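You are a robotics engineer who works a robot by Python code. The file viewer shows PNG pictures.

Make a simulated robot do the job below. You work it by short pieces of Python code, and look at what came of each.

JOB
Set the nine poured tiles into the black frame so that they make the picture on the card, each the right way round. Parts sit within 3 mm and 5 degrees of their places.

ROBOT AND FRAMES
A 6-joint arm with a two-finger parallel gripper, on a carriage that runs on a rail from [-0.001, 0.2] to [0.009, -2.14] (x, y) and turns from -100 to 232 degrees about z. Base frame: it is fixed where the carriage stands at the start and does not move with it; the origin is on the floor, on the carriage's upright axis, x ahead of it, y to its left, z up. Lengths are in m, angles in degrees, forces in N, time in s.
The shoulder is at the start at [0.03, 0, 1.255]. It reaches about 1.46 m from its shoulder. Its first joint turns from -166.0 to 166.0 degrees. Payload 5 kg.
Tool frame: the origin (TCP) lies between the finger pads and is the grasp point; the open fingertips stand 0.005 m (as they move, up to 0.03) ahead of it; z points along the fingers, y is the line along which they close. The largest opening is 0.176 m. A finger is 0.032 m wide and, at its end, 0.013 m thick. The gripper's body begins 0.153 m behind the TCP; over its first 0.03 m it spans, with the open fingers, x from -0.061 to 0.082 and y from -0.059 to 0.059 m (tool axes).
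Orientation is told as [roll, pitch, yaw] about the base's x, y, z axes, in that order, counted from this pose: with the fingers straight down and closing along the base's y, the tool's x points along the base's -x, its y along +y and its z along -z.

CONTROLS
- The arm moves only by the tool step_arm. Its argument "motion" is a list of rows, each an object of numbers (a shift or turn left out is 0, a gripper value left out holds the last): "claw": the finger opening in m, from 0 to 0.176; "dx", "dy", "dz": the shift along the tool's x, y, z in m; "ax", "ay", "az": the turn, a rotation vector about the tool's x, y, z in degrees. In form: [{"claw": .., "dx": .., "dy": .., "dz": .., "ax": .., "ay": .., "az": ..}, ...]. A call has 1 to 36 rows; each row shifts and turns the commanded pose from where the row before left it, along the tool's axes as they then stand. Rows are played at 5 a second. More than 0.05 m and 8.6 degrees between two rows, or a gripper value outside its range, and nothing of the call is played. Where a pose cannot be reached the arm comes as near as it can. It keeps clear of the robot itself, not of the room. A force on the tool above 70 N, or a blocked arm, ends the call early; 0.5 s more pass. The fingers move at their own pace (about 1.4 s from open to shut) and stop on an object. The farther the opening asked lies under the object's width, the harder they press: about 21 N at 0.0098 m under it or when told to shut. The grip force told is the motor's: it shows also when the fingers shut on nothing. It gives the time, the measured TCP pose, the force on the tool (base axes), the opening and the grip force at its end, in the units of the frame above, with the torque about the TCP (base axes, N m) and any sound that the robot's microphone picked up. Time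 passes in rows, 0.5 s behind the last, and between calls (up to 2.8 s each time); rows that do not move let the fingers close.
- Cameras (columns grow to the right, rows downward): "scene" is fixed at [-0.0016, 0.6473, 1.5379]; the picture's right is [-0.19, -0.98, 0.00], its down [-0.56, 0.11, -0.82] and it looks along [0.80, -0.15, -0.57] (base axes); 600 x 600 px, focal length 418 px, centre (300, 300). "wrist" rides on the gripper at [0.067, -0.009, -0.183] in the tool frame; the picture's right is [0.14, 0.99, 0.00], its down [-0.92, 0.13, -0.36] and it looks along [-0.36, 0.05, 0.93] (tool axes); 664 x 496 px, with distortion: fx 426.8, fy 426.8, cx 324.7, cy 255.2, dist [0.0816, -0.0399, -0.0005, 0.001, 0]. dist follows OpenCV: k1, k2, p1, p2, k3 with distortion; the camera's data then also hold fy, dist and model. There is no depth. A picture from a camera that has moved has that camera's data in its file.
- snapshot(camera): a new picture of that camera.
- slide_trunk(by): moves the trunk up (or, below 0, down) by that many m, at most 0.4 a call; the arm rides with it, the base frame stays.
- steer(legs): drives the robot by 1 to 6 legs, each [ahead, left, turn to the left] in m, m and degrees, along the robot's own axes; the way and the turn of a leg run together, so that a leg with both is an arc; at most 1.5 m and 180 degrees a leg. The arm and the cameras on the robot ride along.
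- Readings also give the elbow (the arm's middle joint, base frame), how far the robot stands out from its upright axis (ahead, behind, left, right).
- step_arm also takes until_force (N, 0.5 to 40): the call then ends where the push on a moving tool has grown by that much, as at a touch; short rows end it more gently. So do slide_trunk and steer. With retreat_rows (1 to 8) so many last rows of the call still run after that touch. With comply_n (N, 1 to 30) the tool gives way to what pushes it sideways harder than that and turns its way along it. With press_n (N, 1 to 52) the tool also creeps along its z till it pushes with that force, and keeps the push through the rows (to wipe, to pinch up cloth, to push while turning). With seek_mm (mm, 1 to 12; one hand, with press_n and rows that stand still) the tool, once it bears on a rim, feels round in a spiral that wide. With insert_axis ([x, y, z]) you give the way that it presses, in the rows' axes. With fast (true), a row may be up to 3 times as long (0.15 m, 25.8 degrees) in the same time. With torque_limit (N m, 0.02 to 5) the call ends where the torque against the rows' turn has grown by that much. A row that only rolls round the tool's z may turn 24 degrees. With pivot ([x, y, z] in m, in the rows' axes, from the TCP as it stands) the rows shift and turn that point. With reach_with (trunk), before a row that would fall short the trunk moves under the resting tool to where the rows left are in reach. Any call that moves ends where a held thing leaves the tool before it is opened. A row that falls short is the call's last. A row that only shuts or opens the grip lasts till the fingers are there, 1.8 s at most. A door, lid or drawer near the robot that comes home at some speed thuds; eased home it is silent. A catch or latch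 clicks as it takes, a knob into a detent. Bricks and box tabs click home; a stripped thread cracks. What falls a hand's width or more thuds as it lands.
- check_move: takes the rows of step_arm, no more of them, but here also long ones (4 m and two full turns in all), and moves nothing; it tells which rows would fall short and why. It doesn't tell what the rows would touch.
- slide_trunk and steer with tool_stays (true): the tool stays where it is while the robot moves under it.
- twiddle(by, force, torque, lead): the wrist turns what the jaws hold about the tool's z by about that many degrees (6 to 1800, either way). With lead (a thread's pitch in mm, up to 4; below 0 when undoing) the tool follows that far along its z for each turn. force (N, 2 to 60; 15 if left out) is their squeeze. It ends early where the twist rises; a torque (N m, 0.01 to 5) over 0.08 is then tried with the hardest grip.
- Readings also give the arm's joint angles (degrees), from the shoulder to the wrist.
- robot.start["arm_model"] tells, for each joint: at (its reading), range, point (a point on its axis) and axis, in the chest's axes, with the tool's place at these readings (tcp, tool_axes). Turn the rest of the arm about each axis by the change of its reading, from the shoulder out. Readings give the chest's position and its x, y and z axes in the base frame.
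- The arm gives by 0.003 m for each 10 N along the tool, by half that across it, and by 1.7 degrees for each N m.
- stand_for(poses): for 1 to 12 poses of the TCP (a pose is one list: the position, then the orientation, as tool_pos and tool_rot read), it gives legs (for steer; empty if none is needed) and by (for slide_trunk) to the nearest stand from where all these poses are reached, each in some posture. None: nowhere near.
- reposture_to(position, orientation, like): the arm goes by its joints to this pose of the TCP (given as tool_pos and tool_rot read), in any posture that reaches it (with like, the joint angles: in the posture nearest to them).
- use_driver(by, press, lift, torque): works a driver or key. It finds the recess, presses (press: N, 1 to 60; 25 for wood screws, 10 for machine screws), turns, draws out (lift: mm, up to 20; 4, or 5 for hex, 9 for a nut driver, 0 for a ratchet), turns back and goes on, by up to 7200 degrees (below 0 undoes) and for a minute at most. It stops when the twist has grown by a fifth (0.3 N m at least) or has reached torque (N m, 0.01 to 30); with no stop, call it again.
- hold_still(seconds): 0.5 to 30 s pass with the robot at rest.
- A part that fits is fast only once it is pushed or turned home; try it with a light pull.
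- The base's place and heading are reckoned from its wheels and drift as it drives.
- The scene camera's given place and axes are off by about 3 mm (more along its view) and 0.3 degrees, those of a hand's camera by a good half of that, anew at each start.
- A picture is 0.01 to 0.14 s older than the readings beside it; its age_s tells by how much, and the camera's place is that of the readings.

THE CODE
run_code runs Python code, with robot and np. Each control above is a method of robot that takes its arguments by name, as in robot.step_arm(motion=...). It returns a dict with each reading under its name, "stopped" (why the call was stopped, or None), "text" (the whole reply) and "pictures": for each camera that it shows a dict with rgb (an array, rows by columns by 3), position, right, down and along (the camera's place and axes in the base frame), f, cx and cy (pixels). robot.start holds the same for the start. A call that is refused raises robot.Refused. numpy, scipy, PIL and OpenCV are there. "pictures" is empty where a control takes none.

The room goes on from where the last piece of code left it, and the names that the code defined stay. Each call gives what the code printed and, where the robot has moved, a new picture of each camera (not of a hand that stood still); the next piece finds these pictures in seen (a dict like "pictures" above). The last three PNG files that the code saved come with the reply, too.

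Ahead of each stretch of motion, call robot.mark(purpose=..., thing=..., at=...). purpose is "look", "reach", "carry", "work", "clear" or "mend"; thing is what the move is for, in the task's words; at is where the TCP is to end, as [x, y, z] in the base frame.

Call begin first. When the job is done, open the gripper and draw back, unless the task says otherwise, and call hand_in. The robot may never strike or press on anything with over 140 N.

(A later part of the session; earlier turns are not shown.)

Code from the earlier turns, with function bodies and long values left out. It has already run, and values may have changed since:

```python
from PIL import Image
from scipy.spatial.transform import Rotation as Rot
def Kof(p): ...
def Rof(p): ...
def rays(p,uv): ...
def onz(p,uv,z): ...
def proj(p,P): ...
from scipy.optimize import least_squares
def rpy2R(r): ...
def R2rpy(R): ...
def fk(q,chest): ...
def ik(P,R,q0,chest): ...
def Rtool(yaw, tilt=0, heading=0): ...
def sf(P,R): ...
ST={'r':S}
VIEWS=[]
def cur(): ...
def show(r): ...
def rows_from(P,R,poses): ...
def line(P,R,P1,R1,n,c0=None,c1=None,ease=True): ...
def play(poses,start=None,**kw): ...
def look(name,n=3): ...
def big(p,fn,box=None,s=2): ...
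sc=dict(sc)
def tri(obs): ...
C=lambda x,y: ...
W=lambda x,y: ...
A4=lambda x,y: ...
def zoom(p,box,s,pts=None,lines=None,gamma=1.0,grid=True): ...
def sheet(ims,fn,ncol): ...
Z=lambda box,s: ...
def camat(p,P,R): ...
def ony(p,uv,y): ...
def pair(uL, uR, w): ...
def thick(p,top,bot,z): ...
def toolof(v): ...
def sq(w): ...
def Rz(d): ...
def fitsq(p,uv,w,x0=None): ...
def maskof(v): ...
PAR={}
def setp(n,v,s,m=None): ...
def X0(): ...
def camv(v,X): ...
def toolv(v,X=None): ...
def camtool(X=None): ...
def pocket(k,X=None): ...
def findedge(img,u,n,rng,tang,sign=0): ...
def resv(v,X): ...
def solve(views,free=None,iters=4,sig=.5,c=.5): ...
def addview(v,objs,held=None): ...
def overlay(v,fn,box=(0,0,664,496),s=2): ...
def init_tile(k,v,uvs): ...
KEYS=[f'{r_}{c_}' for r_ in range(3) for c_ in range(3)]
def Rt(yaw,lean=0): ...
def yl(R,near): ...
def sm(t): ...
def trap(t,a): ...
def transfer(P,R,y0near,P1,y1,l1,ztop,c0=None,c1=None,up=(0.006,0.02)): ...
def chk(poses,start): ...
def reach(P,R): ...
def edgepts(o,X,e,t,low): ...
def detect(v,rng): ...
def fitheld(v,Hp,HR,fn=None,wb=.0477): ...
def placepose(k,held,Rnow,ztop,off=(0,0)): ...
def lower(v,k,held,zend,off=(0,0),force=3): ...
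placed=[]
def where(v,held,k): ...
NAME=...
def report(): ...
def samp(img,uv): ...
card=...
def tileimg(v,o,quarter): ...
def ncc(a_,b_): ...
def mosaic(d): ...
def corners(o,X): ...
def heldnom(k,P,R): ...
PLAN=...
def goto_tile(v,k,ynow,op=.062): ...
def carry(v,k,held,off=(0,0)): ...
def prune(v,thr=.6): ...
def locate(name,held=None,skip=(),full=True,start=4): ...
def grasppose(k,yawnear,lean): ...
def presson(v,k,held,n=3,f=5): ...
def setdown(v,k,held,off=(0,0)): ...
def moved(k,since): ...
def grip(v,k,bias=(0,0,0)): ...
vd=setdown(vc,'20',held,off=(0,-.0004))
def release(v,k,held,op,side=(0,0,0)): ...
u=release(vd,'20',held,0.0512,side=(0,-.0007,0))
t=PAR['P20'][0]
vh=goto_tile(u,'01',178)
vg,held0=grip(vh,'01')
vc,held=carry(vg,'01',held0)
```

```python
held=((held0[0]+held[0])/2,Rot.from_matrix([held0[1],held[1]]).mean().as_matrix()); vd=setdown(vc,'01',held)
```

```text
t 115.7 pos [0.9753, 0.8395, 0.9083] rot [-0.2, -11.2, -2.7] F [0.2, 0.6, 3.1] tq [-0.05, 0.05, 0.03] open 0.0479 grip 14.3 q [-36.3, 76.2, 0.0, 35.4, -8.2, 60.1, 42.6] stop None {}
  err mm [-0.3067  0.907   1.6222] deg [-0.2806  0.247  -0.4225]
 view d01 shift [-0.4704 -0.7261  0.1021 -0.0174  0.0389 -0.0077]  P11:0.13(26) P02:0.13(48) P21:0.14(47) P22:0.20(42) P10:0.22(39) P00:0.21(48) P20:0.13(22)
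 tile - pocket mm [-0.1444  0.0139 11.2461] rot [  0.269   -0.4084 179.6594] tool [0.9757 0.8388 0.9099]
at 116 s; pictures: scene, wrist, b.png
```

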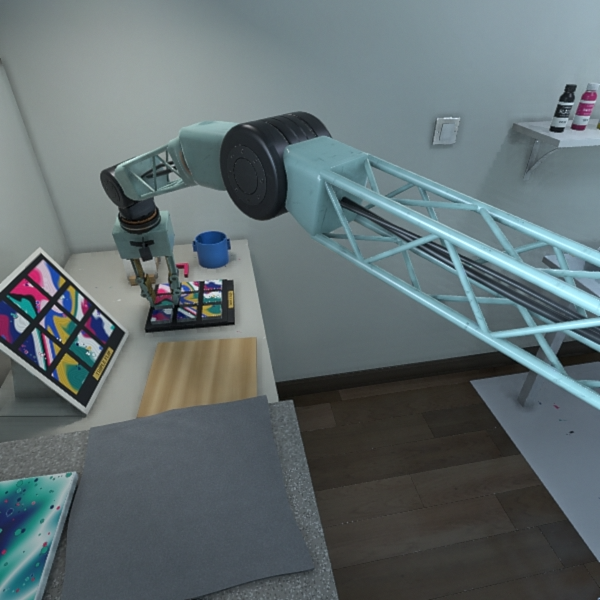

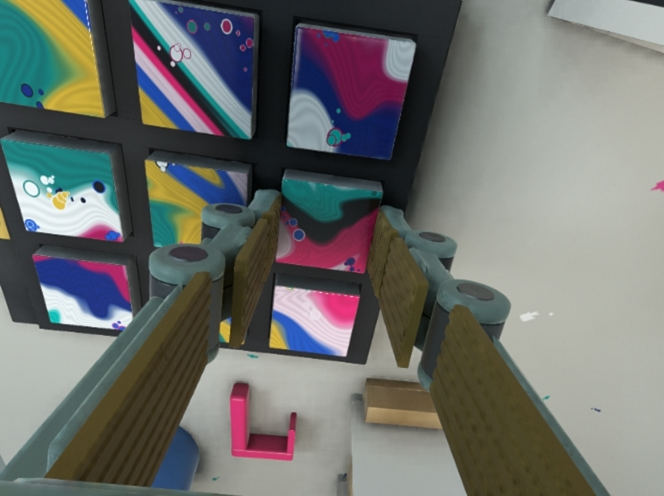

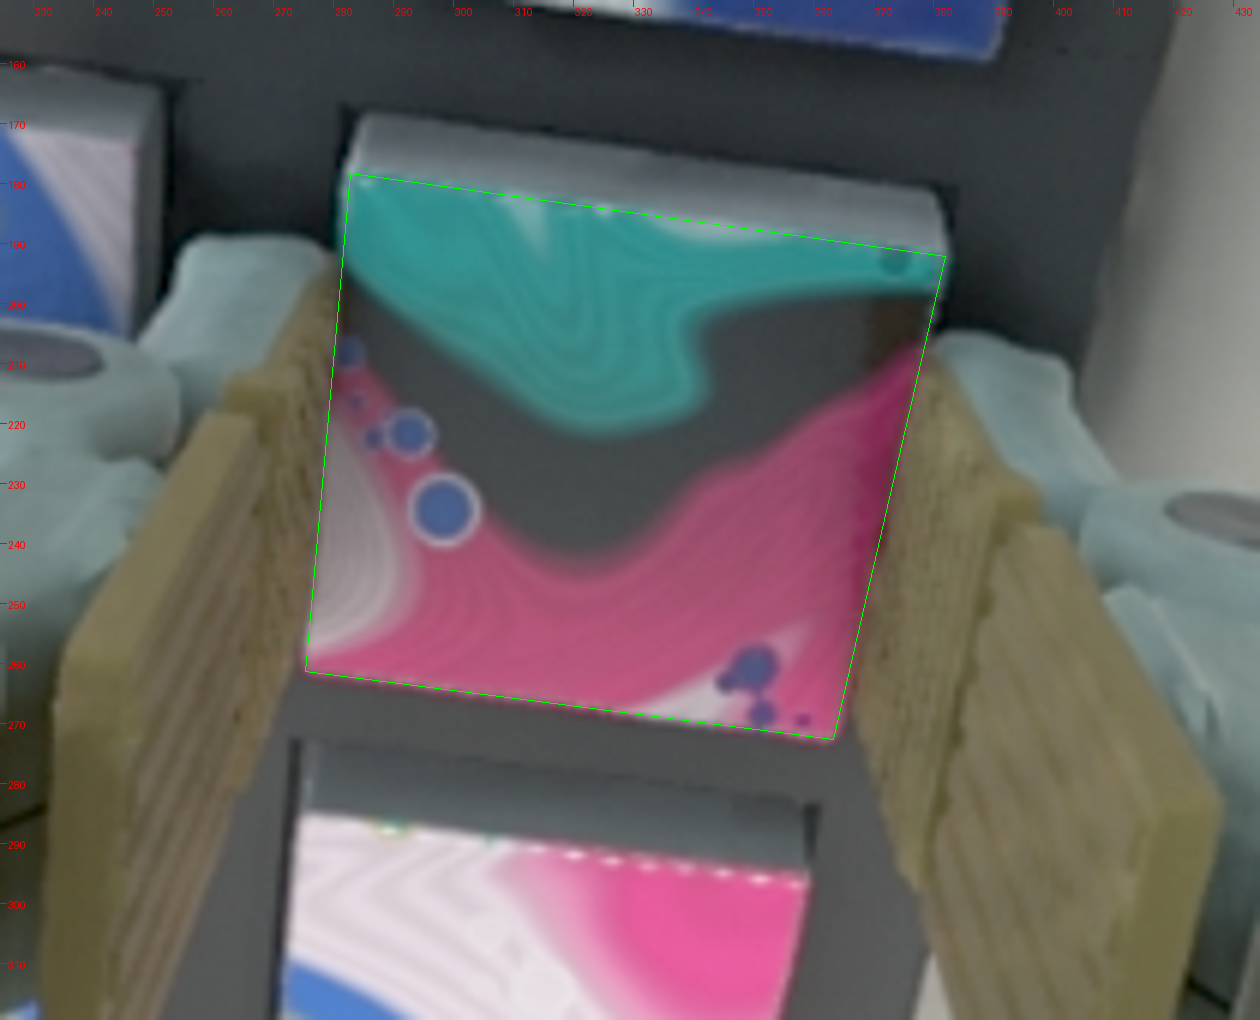

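```python
u=release(vd,'01',held,0.0512,side=(0,.0003,0)); overlay(u,'c.png',(0,0,500,400),2)
zoom(u,(150,10,430,340),4,gamma=.55).save('a.png')
```

```text
t 117.0 pos [0.9765, 0.8392, 0.9436] rot [0.0, -11.4, -2.7] F [0.3, 0.4, -1.3] tq [0.0, 0.0, 0.02] open 0.0511 grip 0.1 q [-36.3, 74.1, 0.0, 36.3, -8.1, 61.0, 42.4] stop None {}
  err mm [ 0.8291  0.1245 -1.3161] deg [ 0.1572 -0.3811 -0.0458]
 view u01 shift [ 0.2621 -0.0836  0.0404 -0.0957  0.0382  0.0024]  P11:0.18(28) P02:0.16(46) P21:0.20(48) P22:0.11(28) P10:0.13(37) P00:0.22(45) P20:0.13(32) P01:0.15(42)
  P11 off mm [ 0.5481 -0.5693] yaw 0.21
  P12 off mm [0.1783 0.674 ] yaw 0.1
  P02 off mm [0.2552 0.2991] yaw -0.27
  P21 off mm [ 0.5304 -0.0499] yaw 0.59
  P22 off mm [-0.6701 -0.4272] yaw 0.14
  P10 off mm [0.1888 0.0802] yaw 0.28
  P00 off mm [0.6495 0.3848] yaw 0.24
  P20 off mm [0.1633 0.3552] yaw -0.03
  P01 off mm [-0.604  -0.0995] yaw -0.18
  proud 9.993052041573858 frame [ 0.9761  0.775  -2.1795  0.0639  0.0505  0.8753  0.002   0.0494] zb [0.8821] mount [ 0.0007 -0.0005  0.0005  0.0316 -0.2729 -0.2729]
at 117 s; pictures: scene, wrist, c.png, a.png
```

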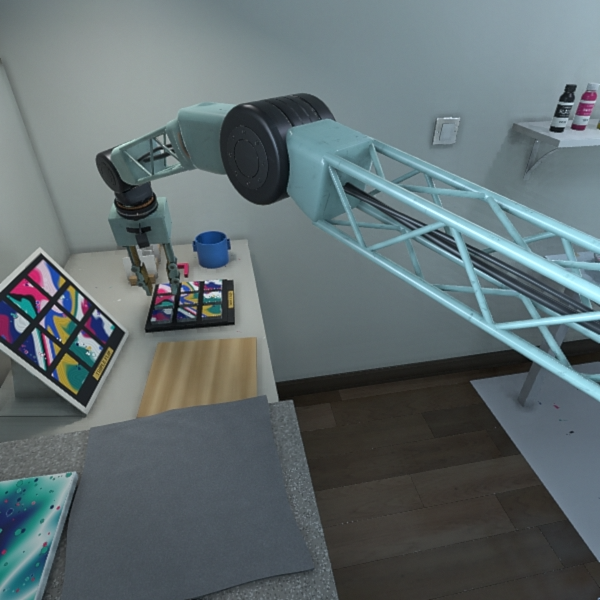

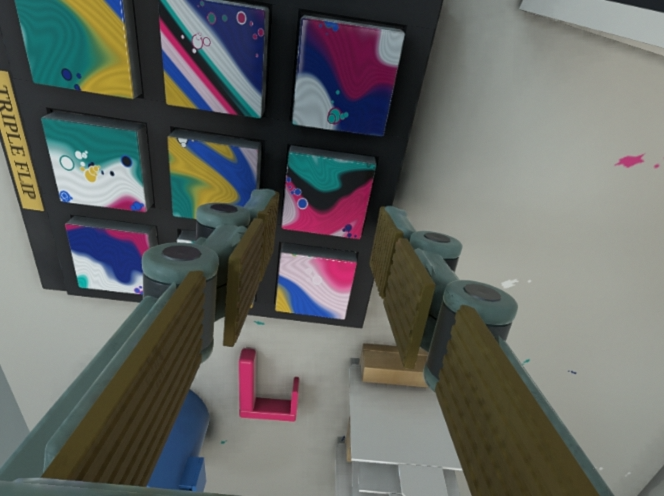

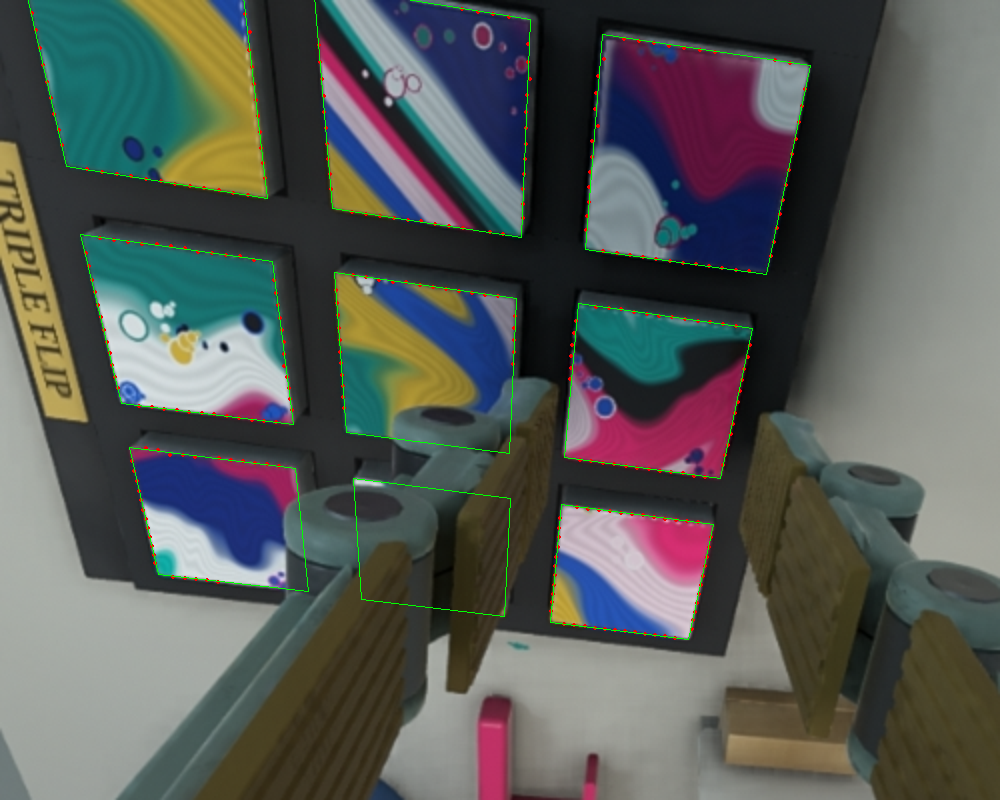

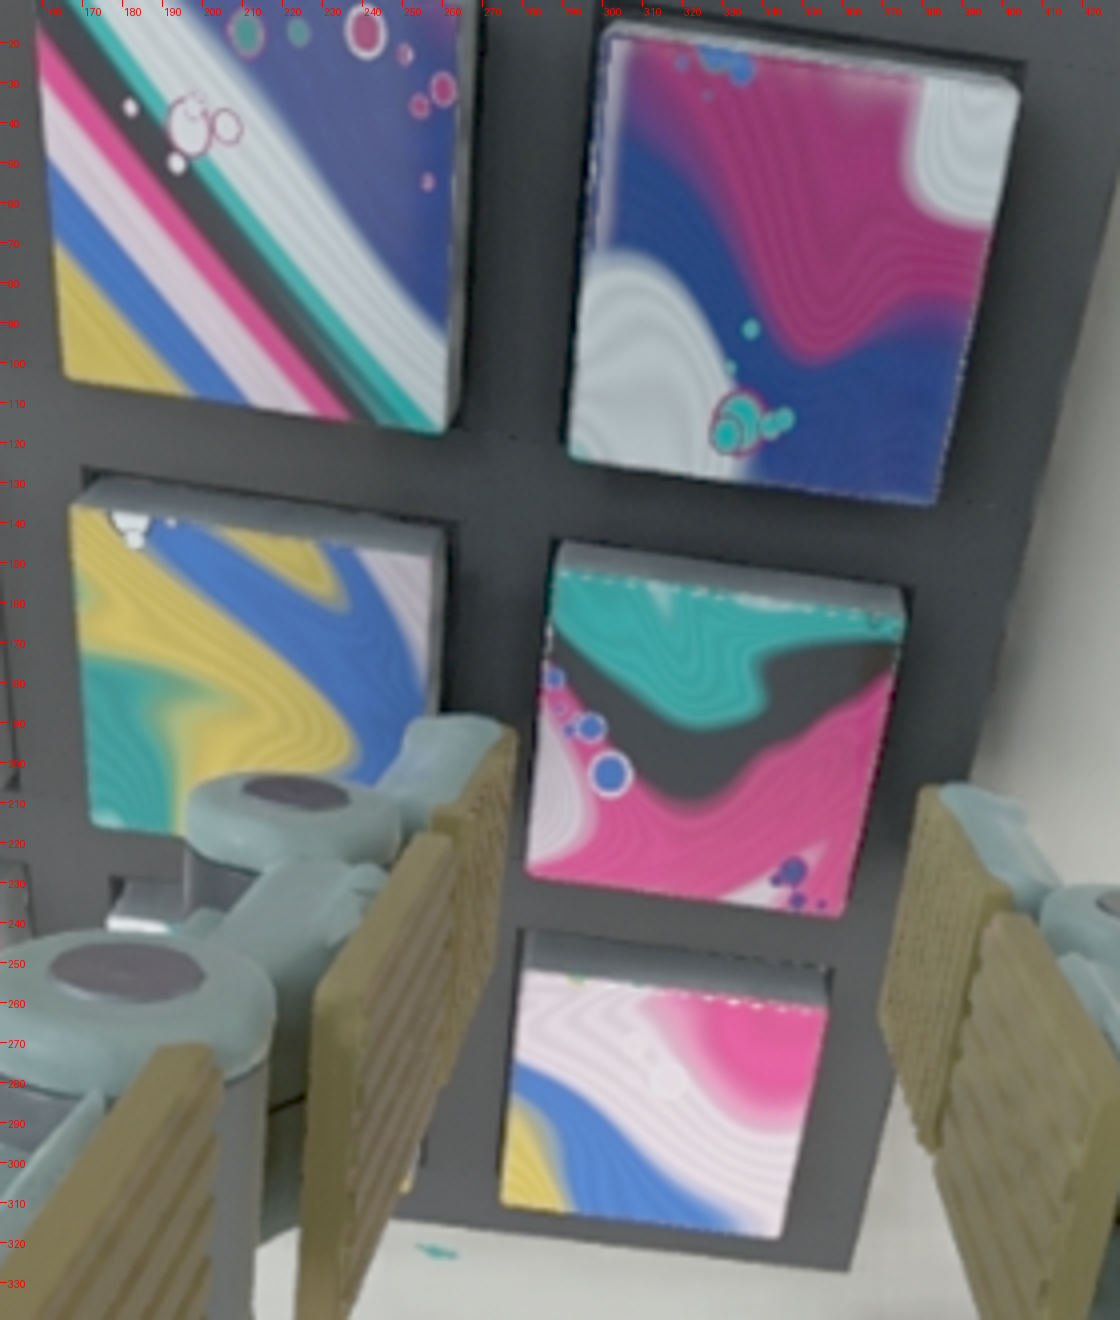

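```python
st=toolv(u); END=np.array([0.87,0.73,1.06])
robot.mark(purpose='clear',thing='black frame with the nine tiles',at=[float(x) for x in END])
poses=line(*st,END,Rt(-2.5,4),8,0.051,0.176)
r=play(poses,start=st)
uf=locate('final',start=5); report(); overlay(uf,'a.png')
Image.fromarray(np.hstack([mosaic(card),mosaic({k:tileimg(uf,'P'+k,0) for k in KEYS})])).resize((1320,660),Image.BICUBIC).save('b.png')
for k in KEYS: PAR['P'+k][2][3]=.002
solve(VIEWS,c=.4)
print({k:round((PAR['P'+k][0][3]+PAR['zp'][0][0]-PAR['frame'][0][5])*1000,1) for k in KEYS})
pc=proj(camv(uf,X0()),np.concatenate([corners('K'+k,X0()) for k in KEYS])); lo=(pc.min(0)-20).astype(int); hi=(pc.max(0)+20).astype(int)
zoom(uf,(lo[0],lo[1],hi[0],hi[1]),5,gamma=.6,grid=False).save('c.png')
```

```text
t 119.3 pos [0.8688, 0.7311, 1.0596] rot [0.1, -4.1, -2.2] F [0.7, 0.8, 0.6] tq [0.02, 0.01, -0.04] open 0.1758 grip 0.0 q [-33.3, 54.1, 0.0, 67.5, -2.8, 55.0, 37.0] stop None {}
  err mm [-1.2  1.1 -0.4] deg [ 0.0956 -0.104   0.3071]
 view final shift [-0.4222 -0.0643  0.0623 -0.0229  0.0541  0.0293]  P11:0.15(37) P12:0.17(32) P02:0.11(33) P21:0.14(38) P22:0.25(34) P10:0.29(41) P00:0.09(41) P20:0.14(41) P01:0.13(36)
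  P11 off mm [ 0.5484 -0.5717] yaw 0.21
  P12 off mm [0.1694 0.6714] yaw 0.09
  P02 off mm [0.2562 0.3041] yaw -0.27
  P21 off mm [ 0.5295 -0.0404] yaw 0.58
  P22 off mm [-0.6818 -0.415 ] yaw 0.14
  P10 off mm [0.1963 0.0756] yaw 0.28
  P00 off mm [0.6546 0.3887] yaw 0.24
  P20 off mm [0.1697 0.3855] yaw -0.05
  P01 off mm [-0.6084 -0.1423] yaw -0.23
  proud 9.988707138114172 frame [ 0.9761  0.775  -2.178   0.0639  0.0505  0.8753  0.002   0.0494] zb [0.8821] mount [ 0.0007 -0.0005  0.0005  0.0324 -0.2736 -0.275 ]
{'00': np.float64(10.0), '01': np.float64(10.6), '02': np.float64(10.1), '10': np.float64(10.1), '11': np.float64(10.0), '12': np.float64(9.7), '20': np.float64(10.0), '21': np.float64(9.9), '22': np.float64(10.0)}
at 119 s; pictures: scene, wrist, a.png, b.png, c.png
```

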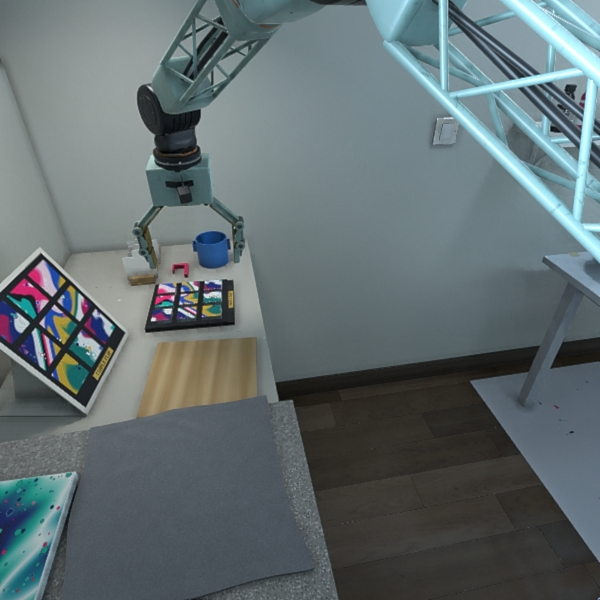

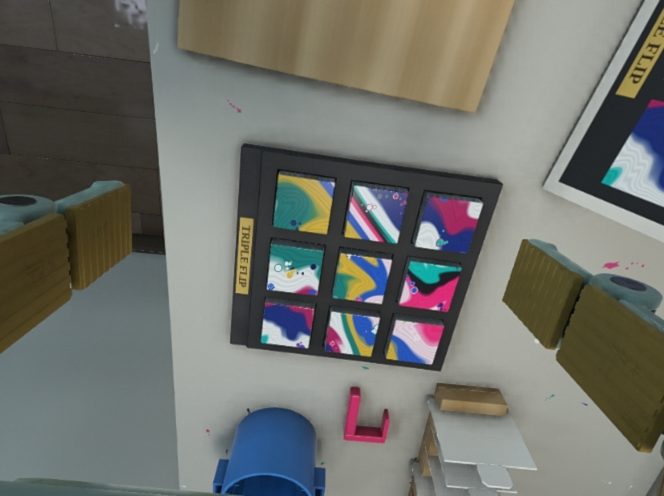

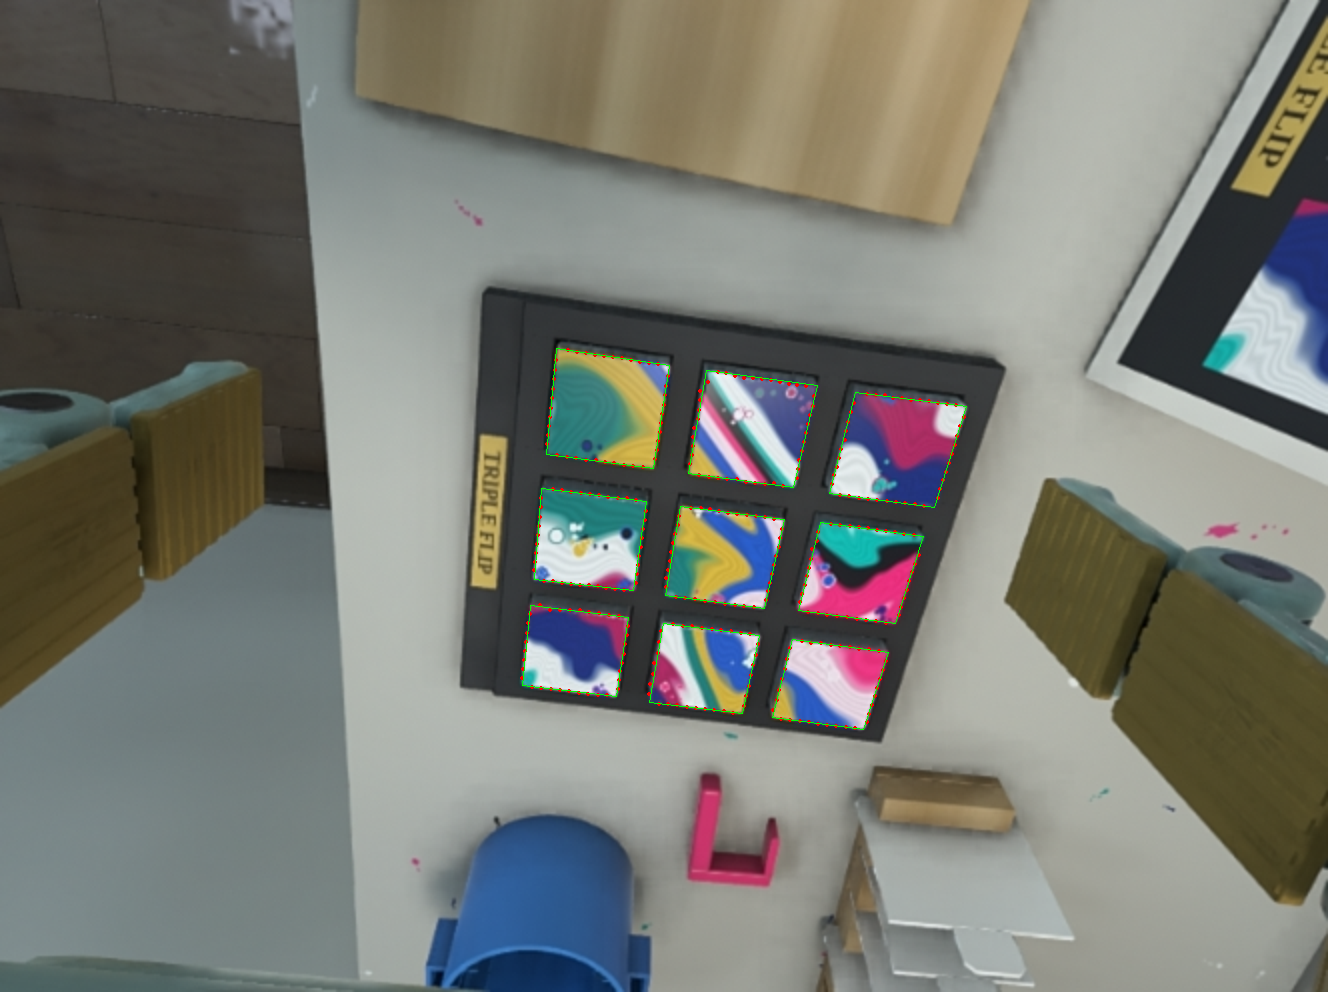

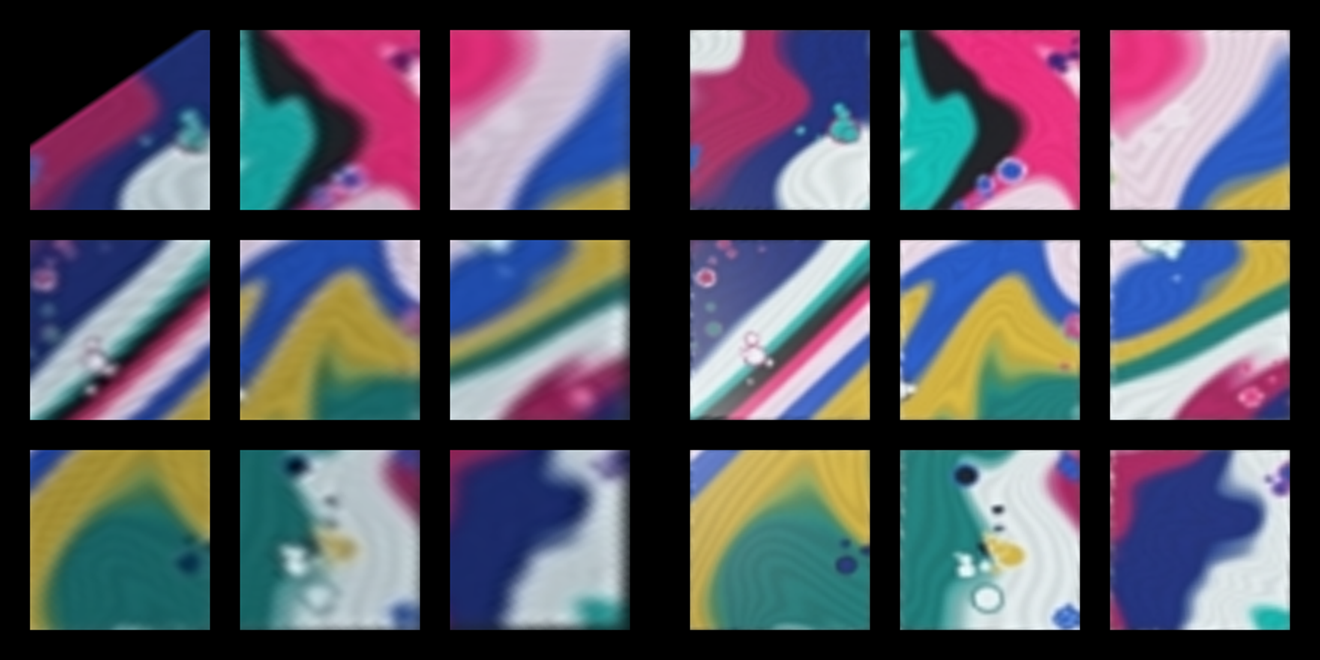

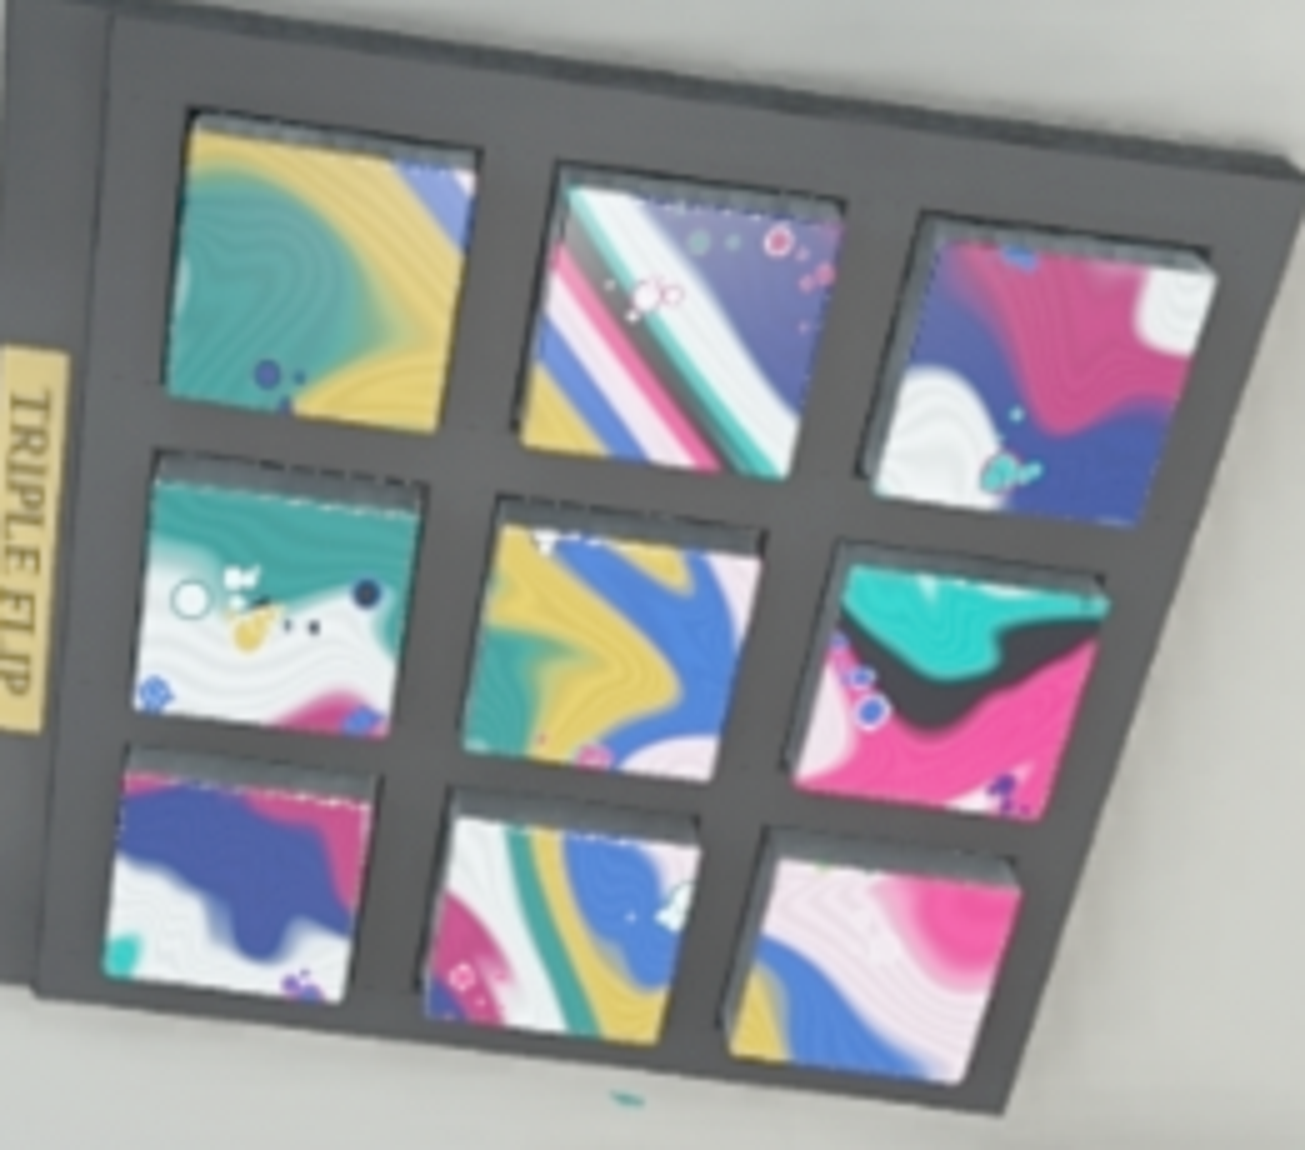

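```python
X=X0()
for k in KEYS:
    o='P'+k; c0=corners(o,X); m=c0.mean(0); ob=[(camv(v,X),x) for v in VIEWS for x in v['obs'] if x[0]==o]
    def f(x):
        c=m+x[:3]/1000+(c0-m)@Rot.from_rotvec(np.radians(x[3:])).as_matrix().T
        return np.concatenate([((proj(cm,c[E]+(c[(E+1)%4]-c[E])*T[:,None])-U)*N).sum(1)+X['bias'][0] for cm,(_,E,T,L,U,N) in ob])
    s=least_squares(f,np.zeros(6),loss='cauchy',f_scale=.4); print(k,len(ob),'off',((m-pocket(k))*1000+s.x[:3]).round(1),'tilt',s.x[3:5].round(1))
now=robot.snapshot(camera='scene')['pictures']['scene']
sheet([zoom(sc,(0,220,300,440),3,grid=False),zoom(now,(0,220,300,440),3,grid=False)],'a.png',1)
```

```text
00 10 off [ 0.7  0.4 10.1] tilt [-0.1  0.2]
01 2 off [-1.  -0.3 10.8] tilt [0.1 0.1]
02 14 off [ 0.2  0.3 10.1] tilt [-0.1  0.1]
10 14 off [ 0.2  0.1 10. ] tilt [0.3 0.2]
11 27 off [ 0.5 -0.5 10. ] tilt [-0.4 -0.1]
12 6 off [0.2 0.7 9.8] tilt [0.  0.2]
20 7 off [ 0.2  0.4 10.1] tilt [0.2 0.4]
21 14 off [ 0.5 -0.1  9.8] tilt [ 0.  -0.4]
22 10 off [-0.6 -0.4  9.9] tilt [-0.5 -0.1]
at 119 s; pictures: a.png
```

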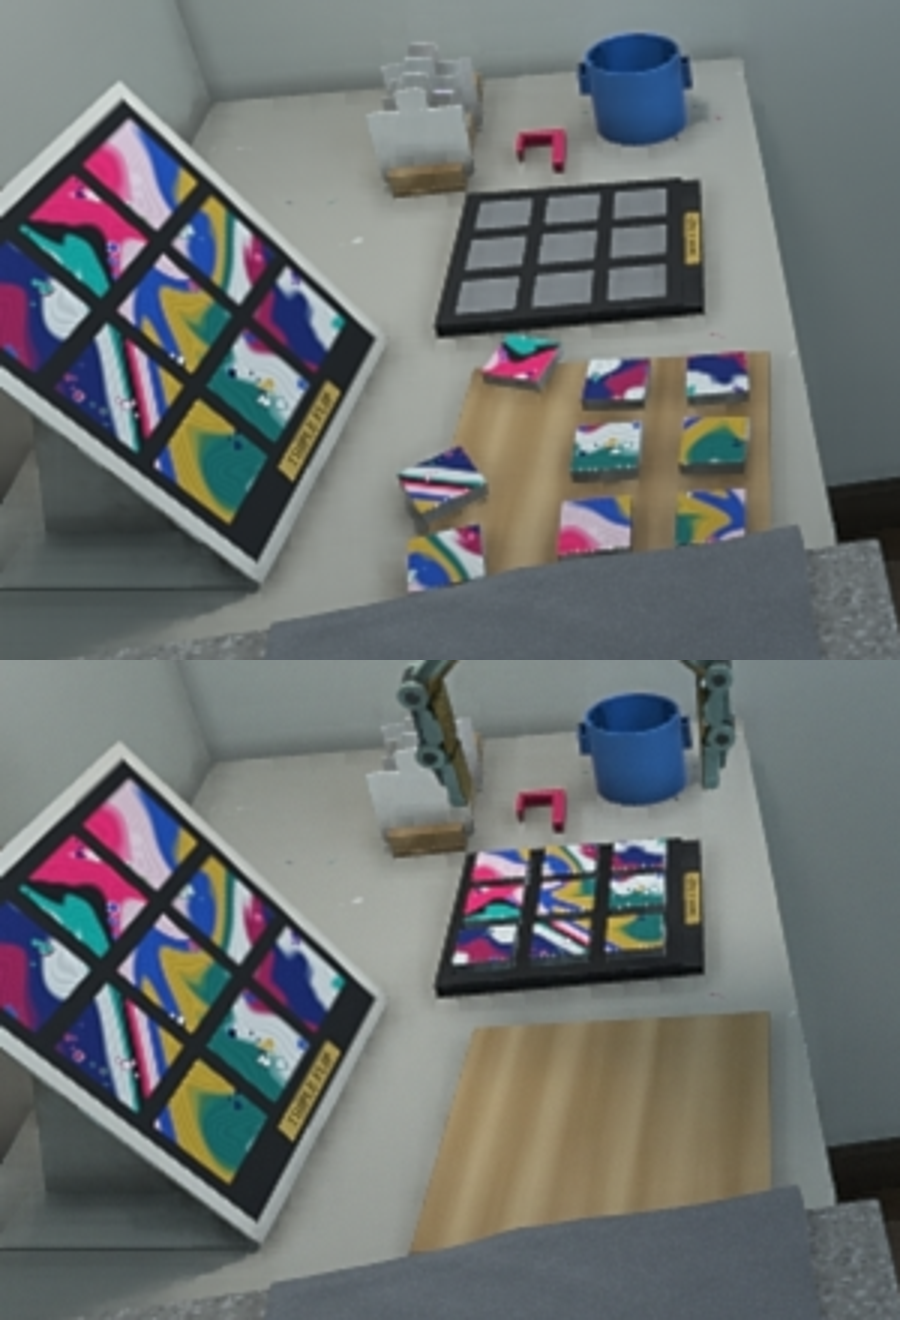

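Request:
hand_in()

```text
Handed in.
```

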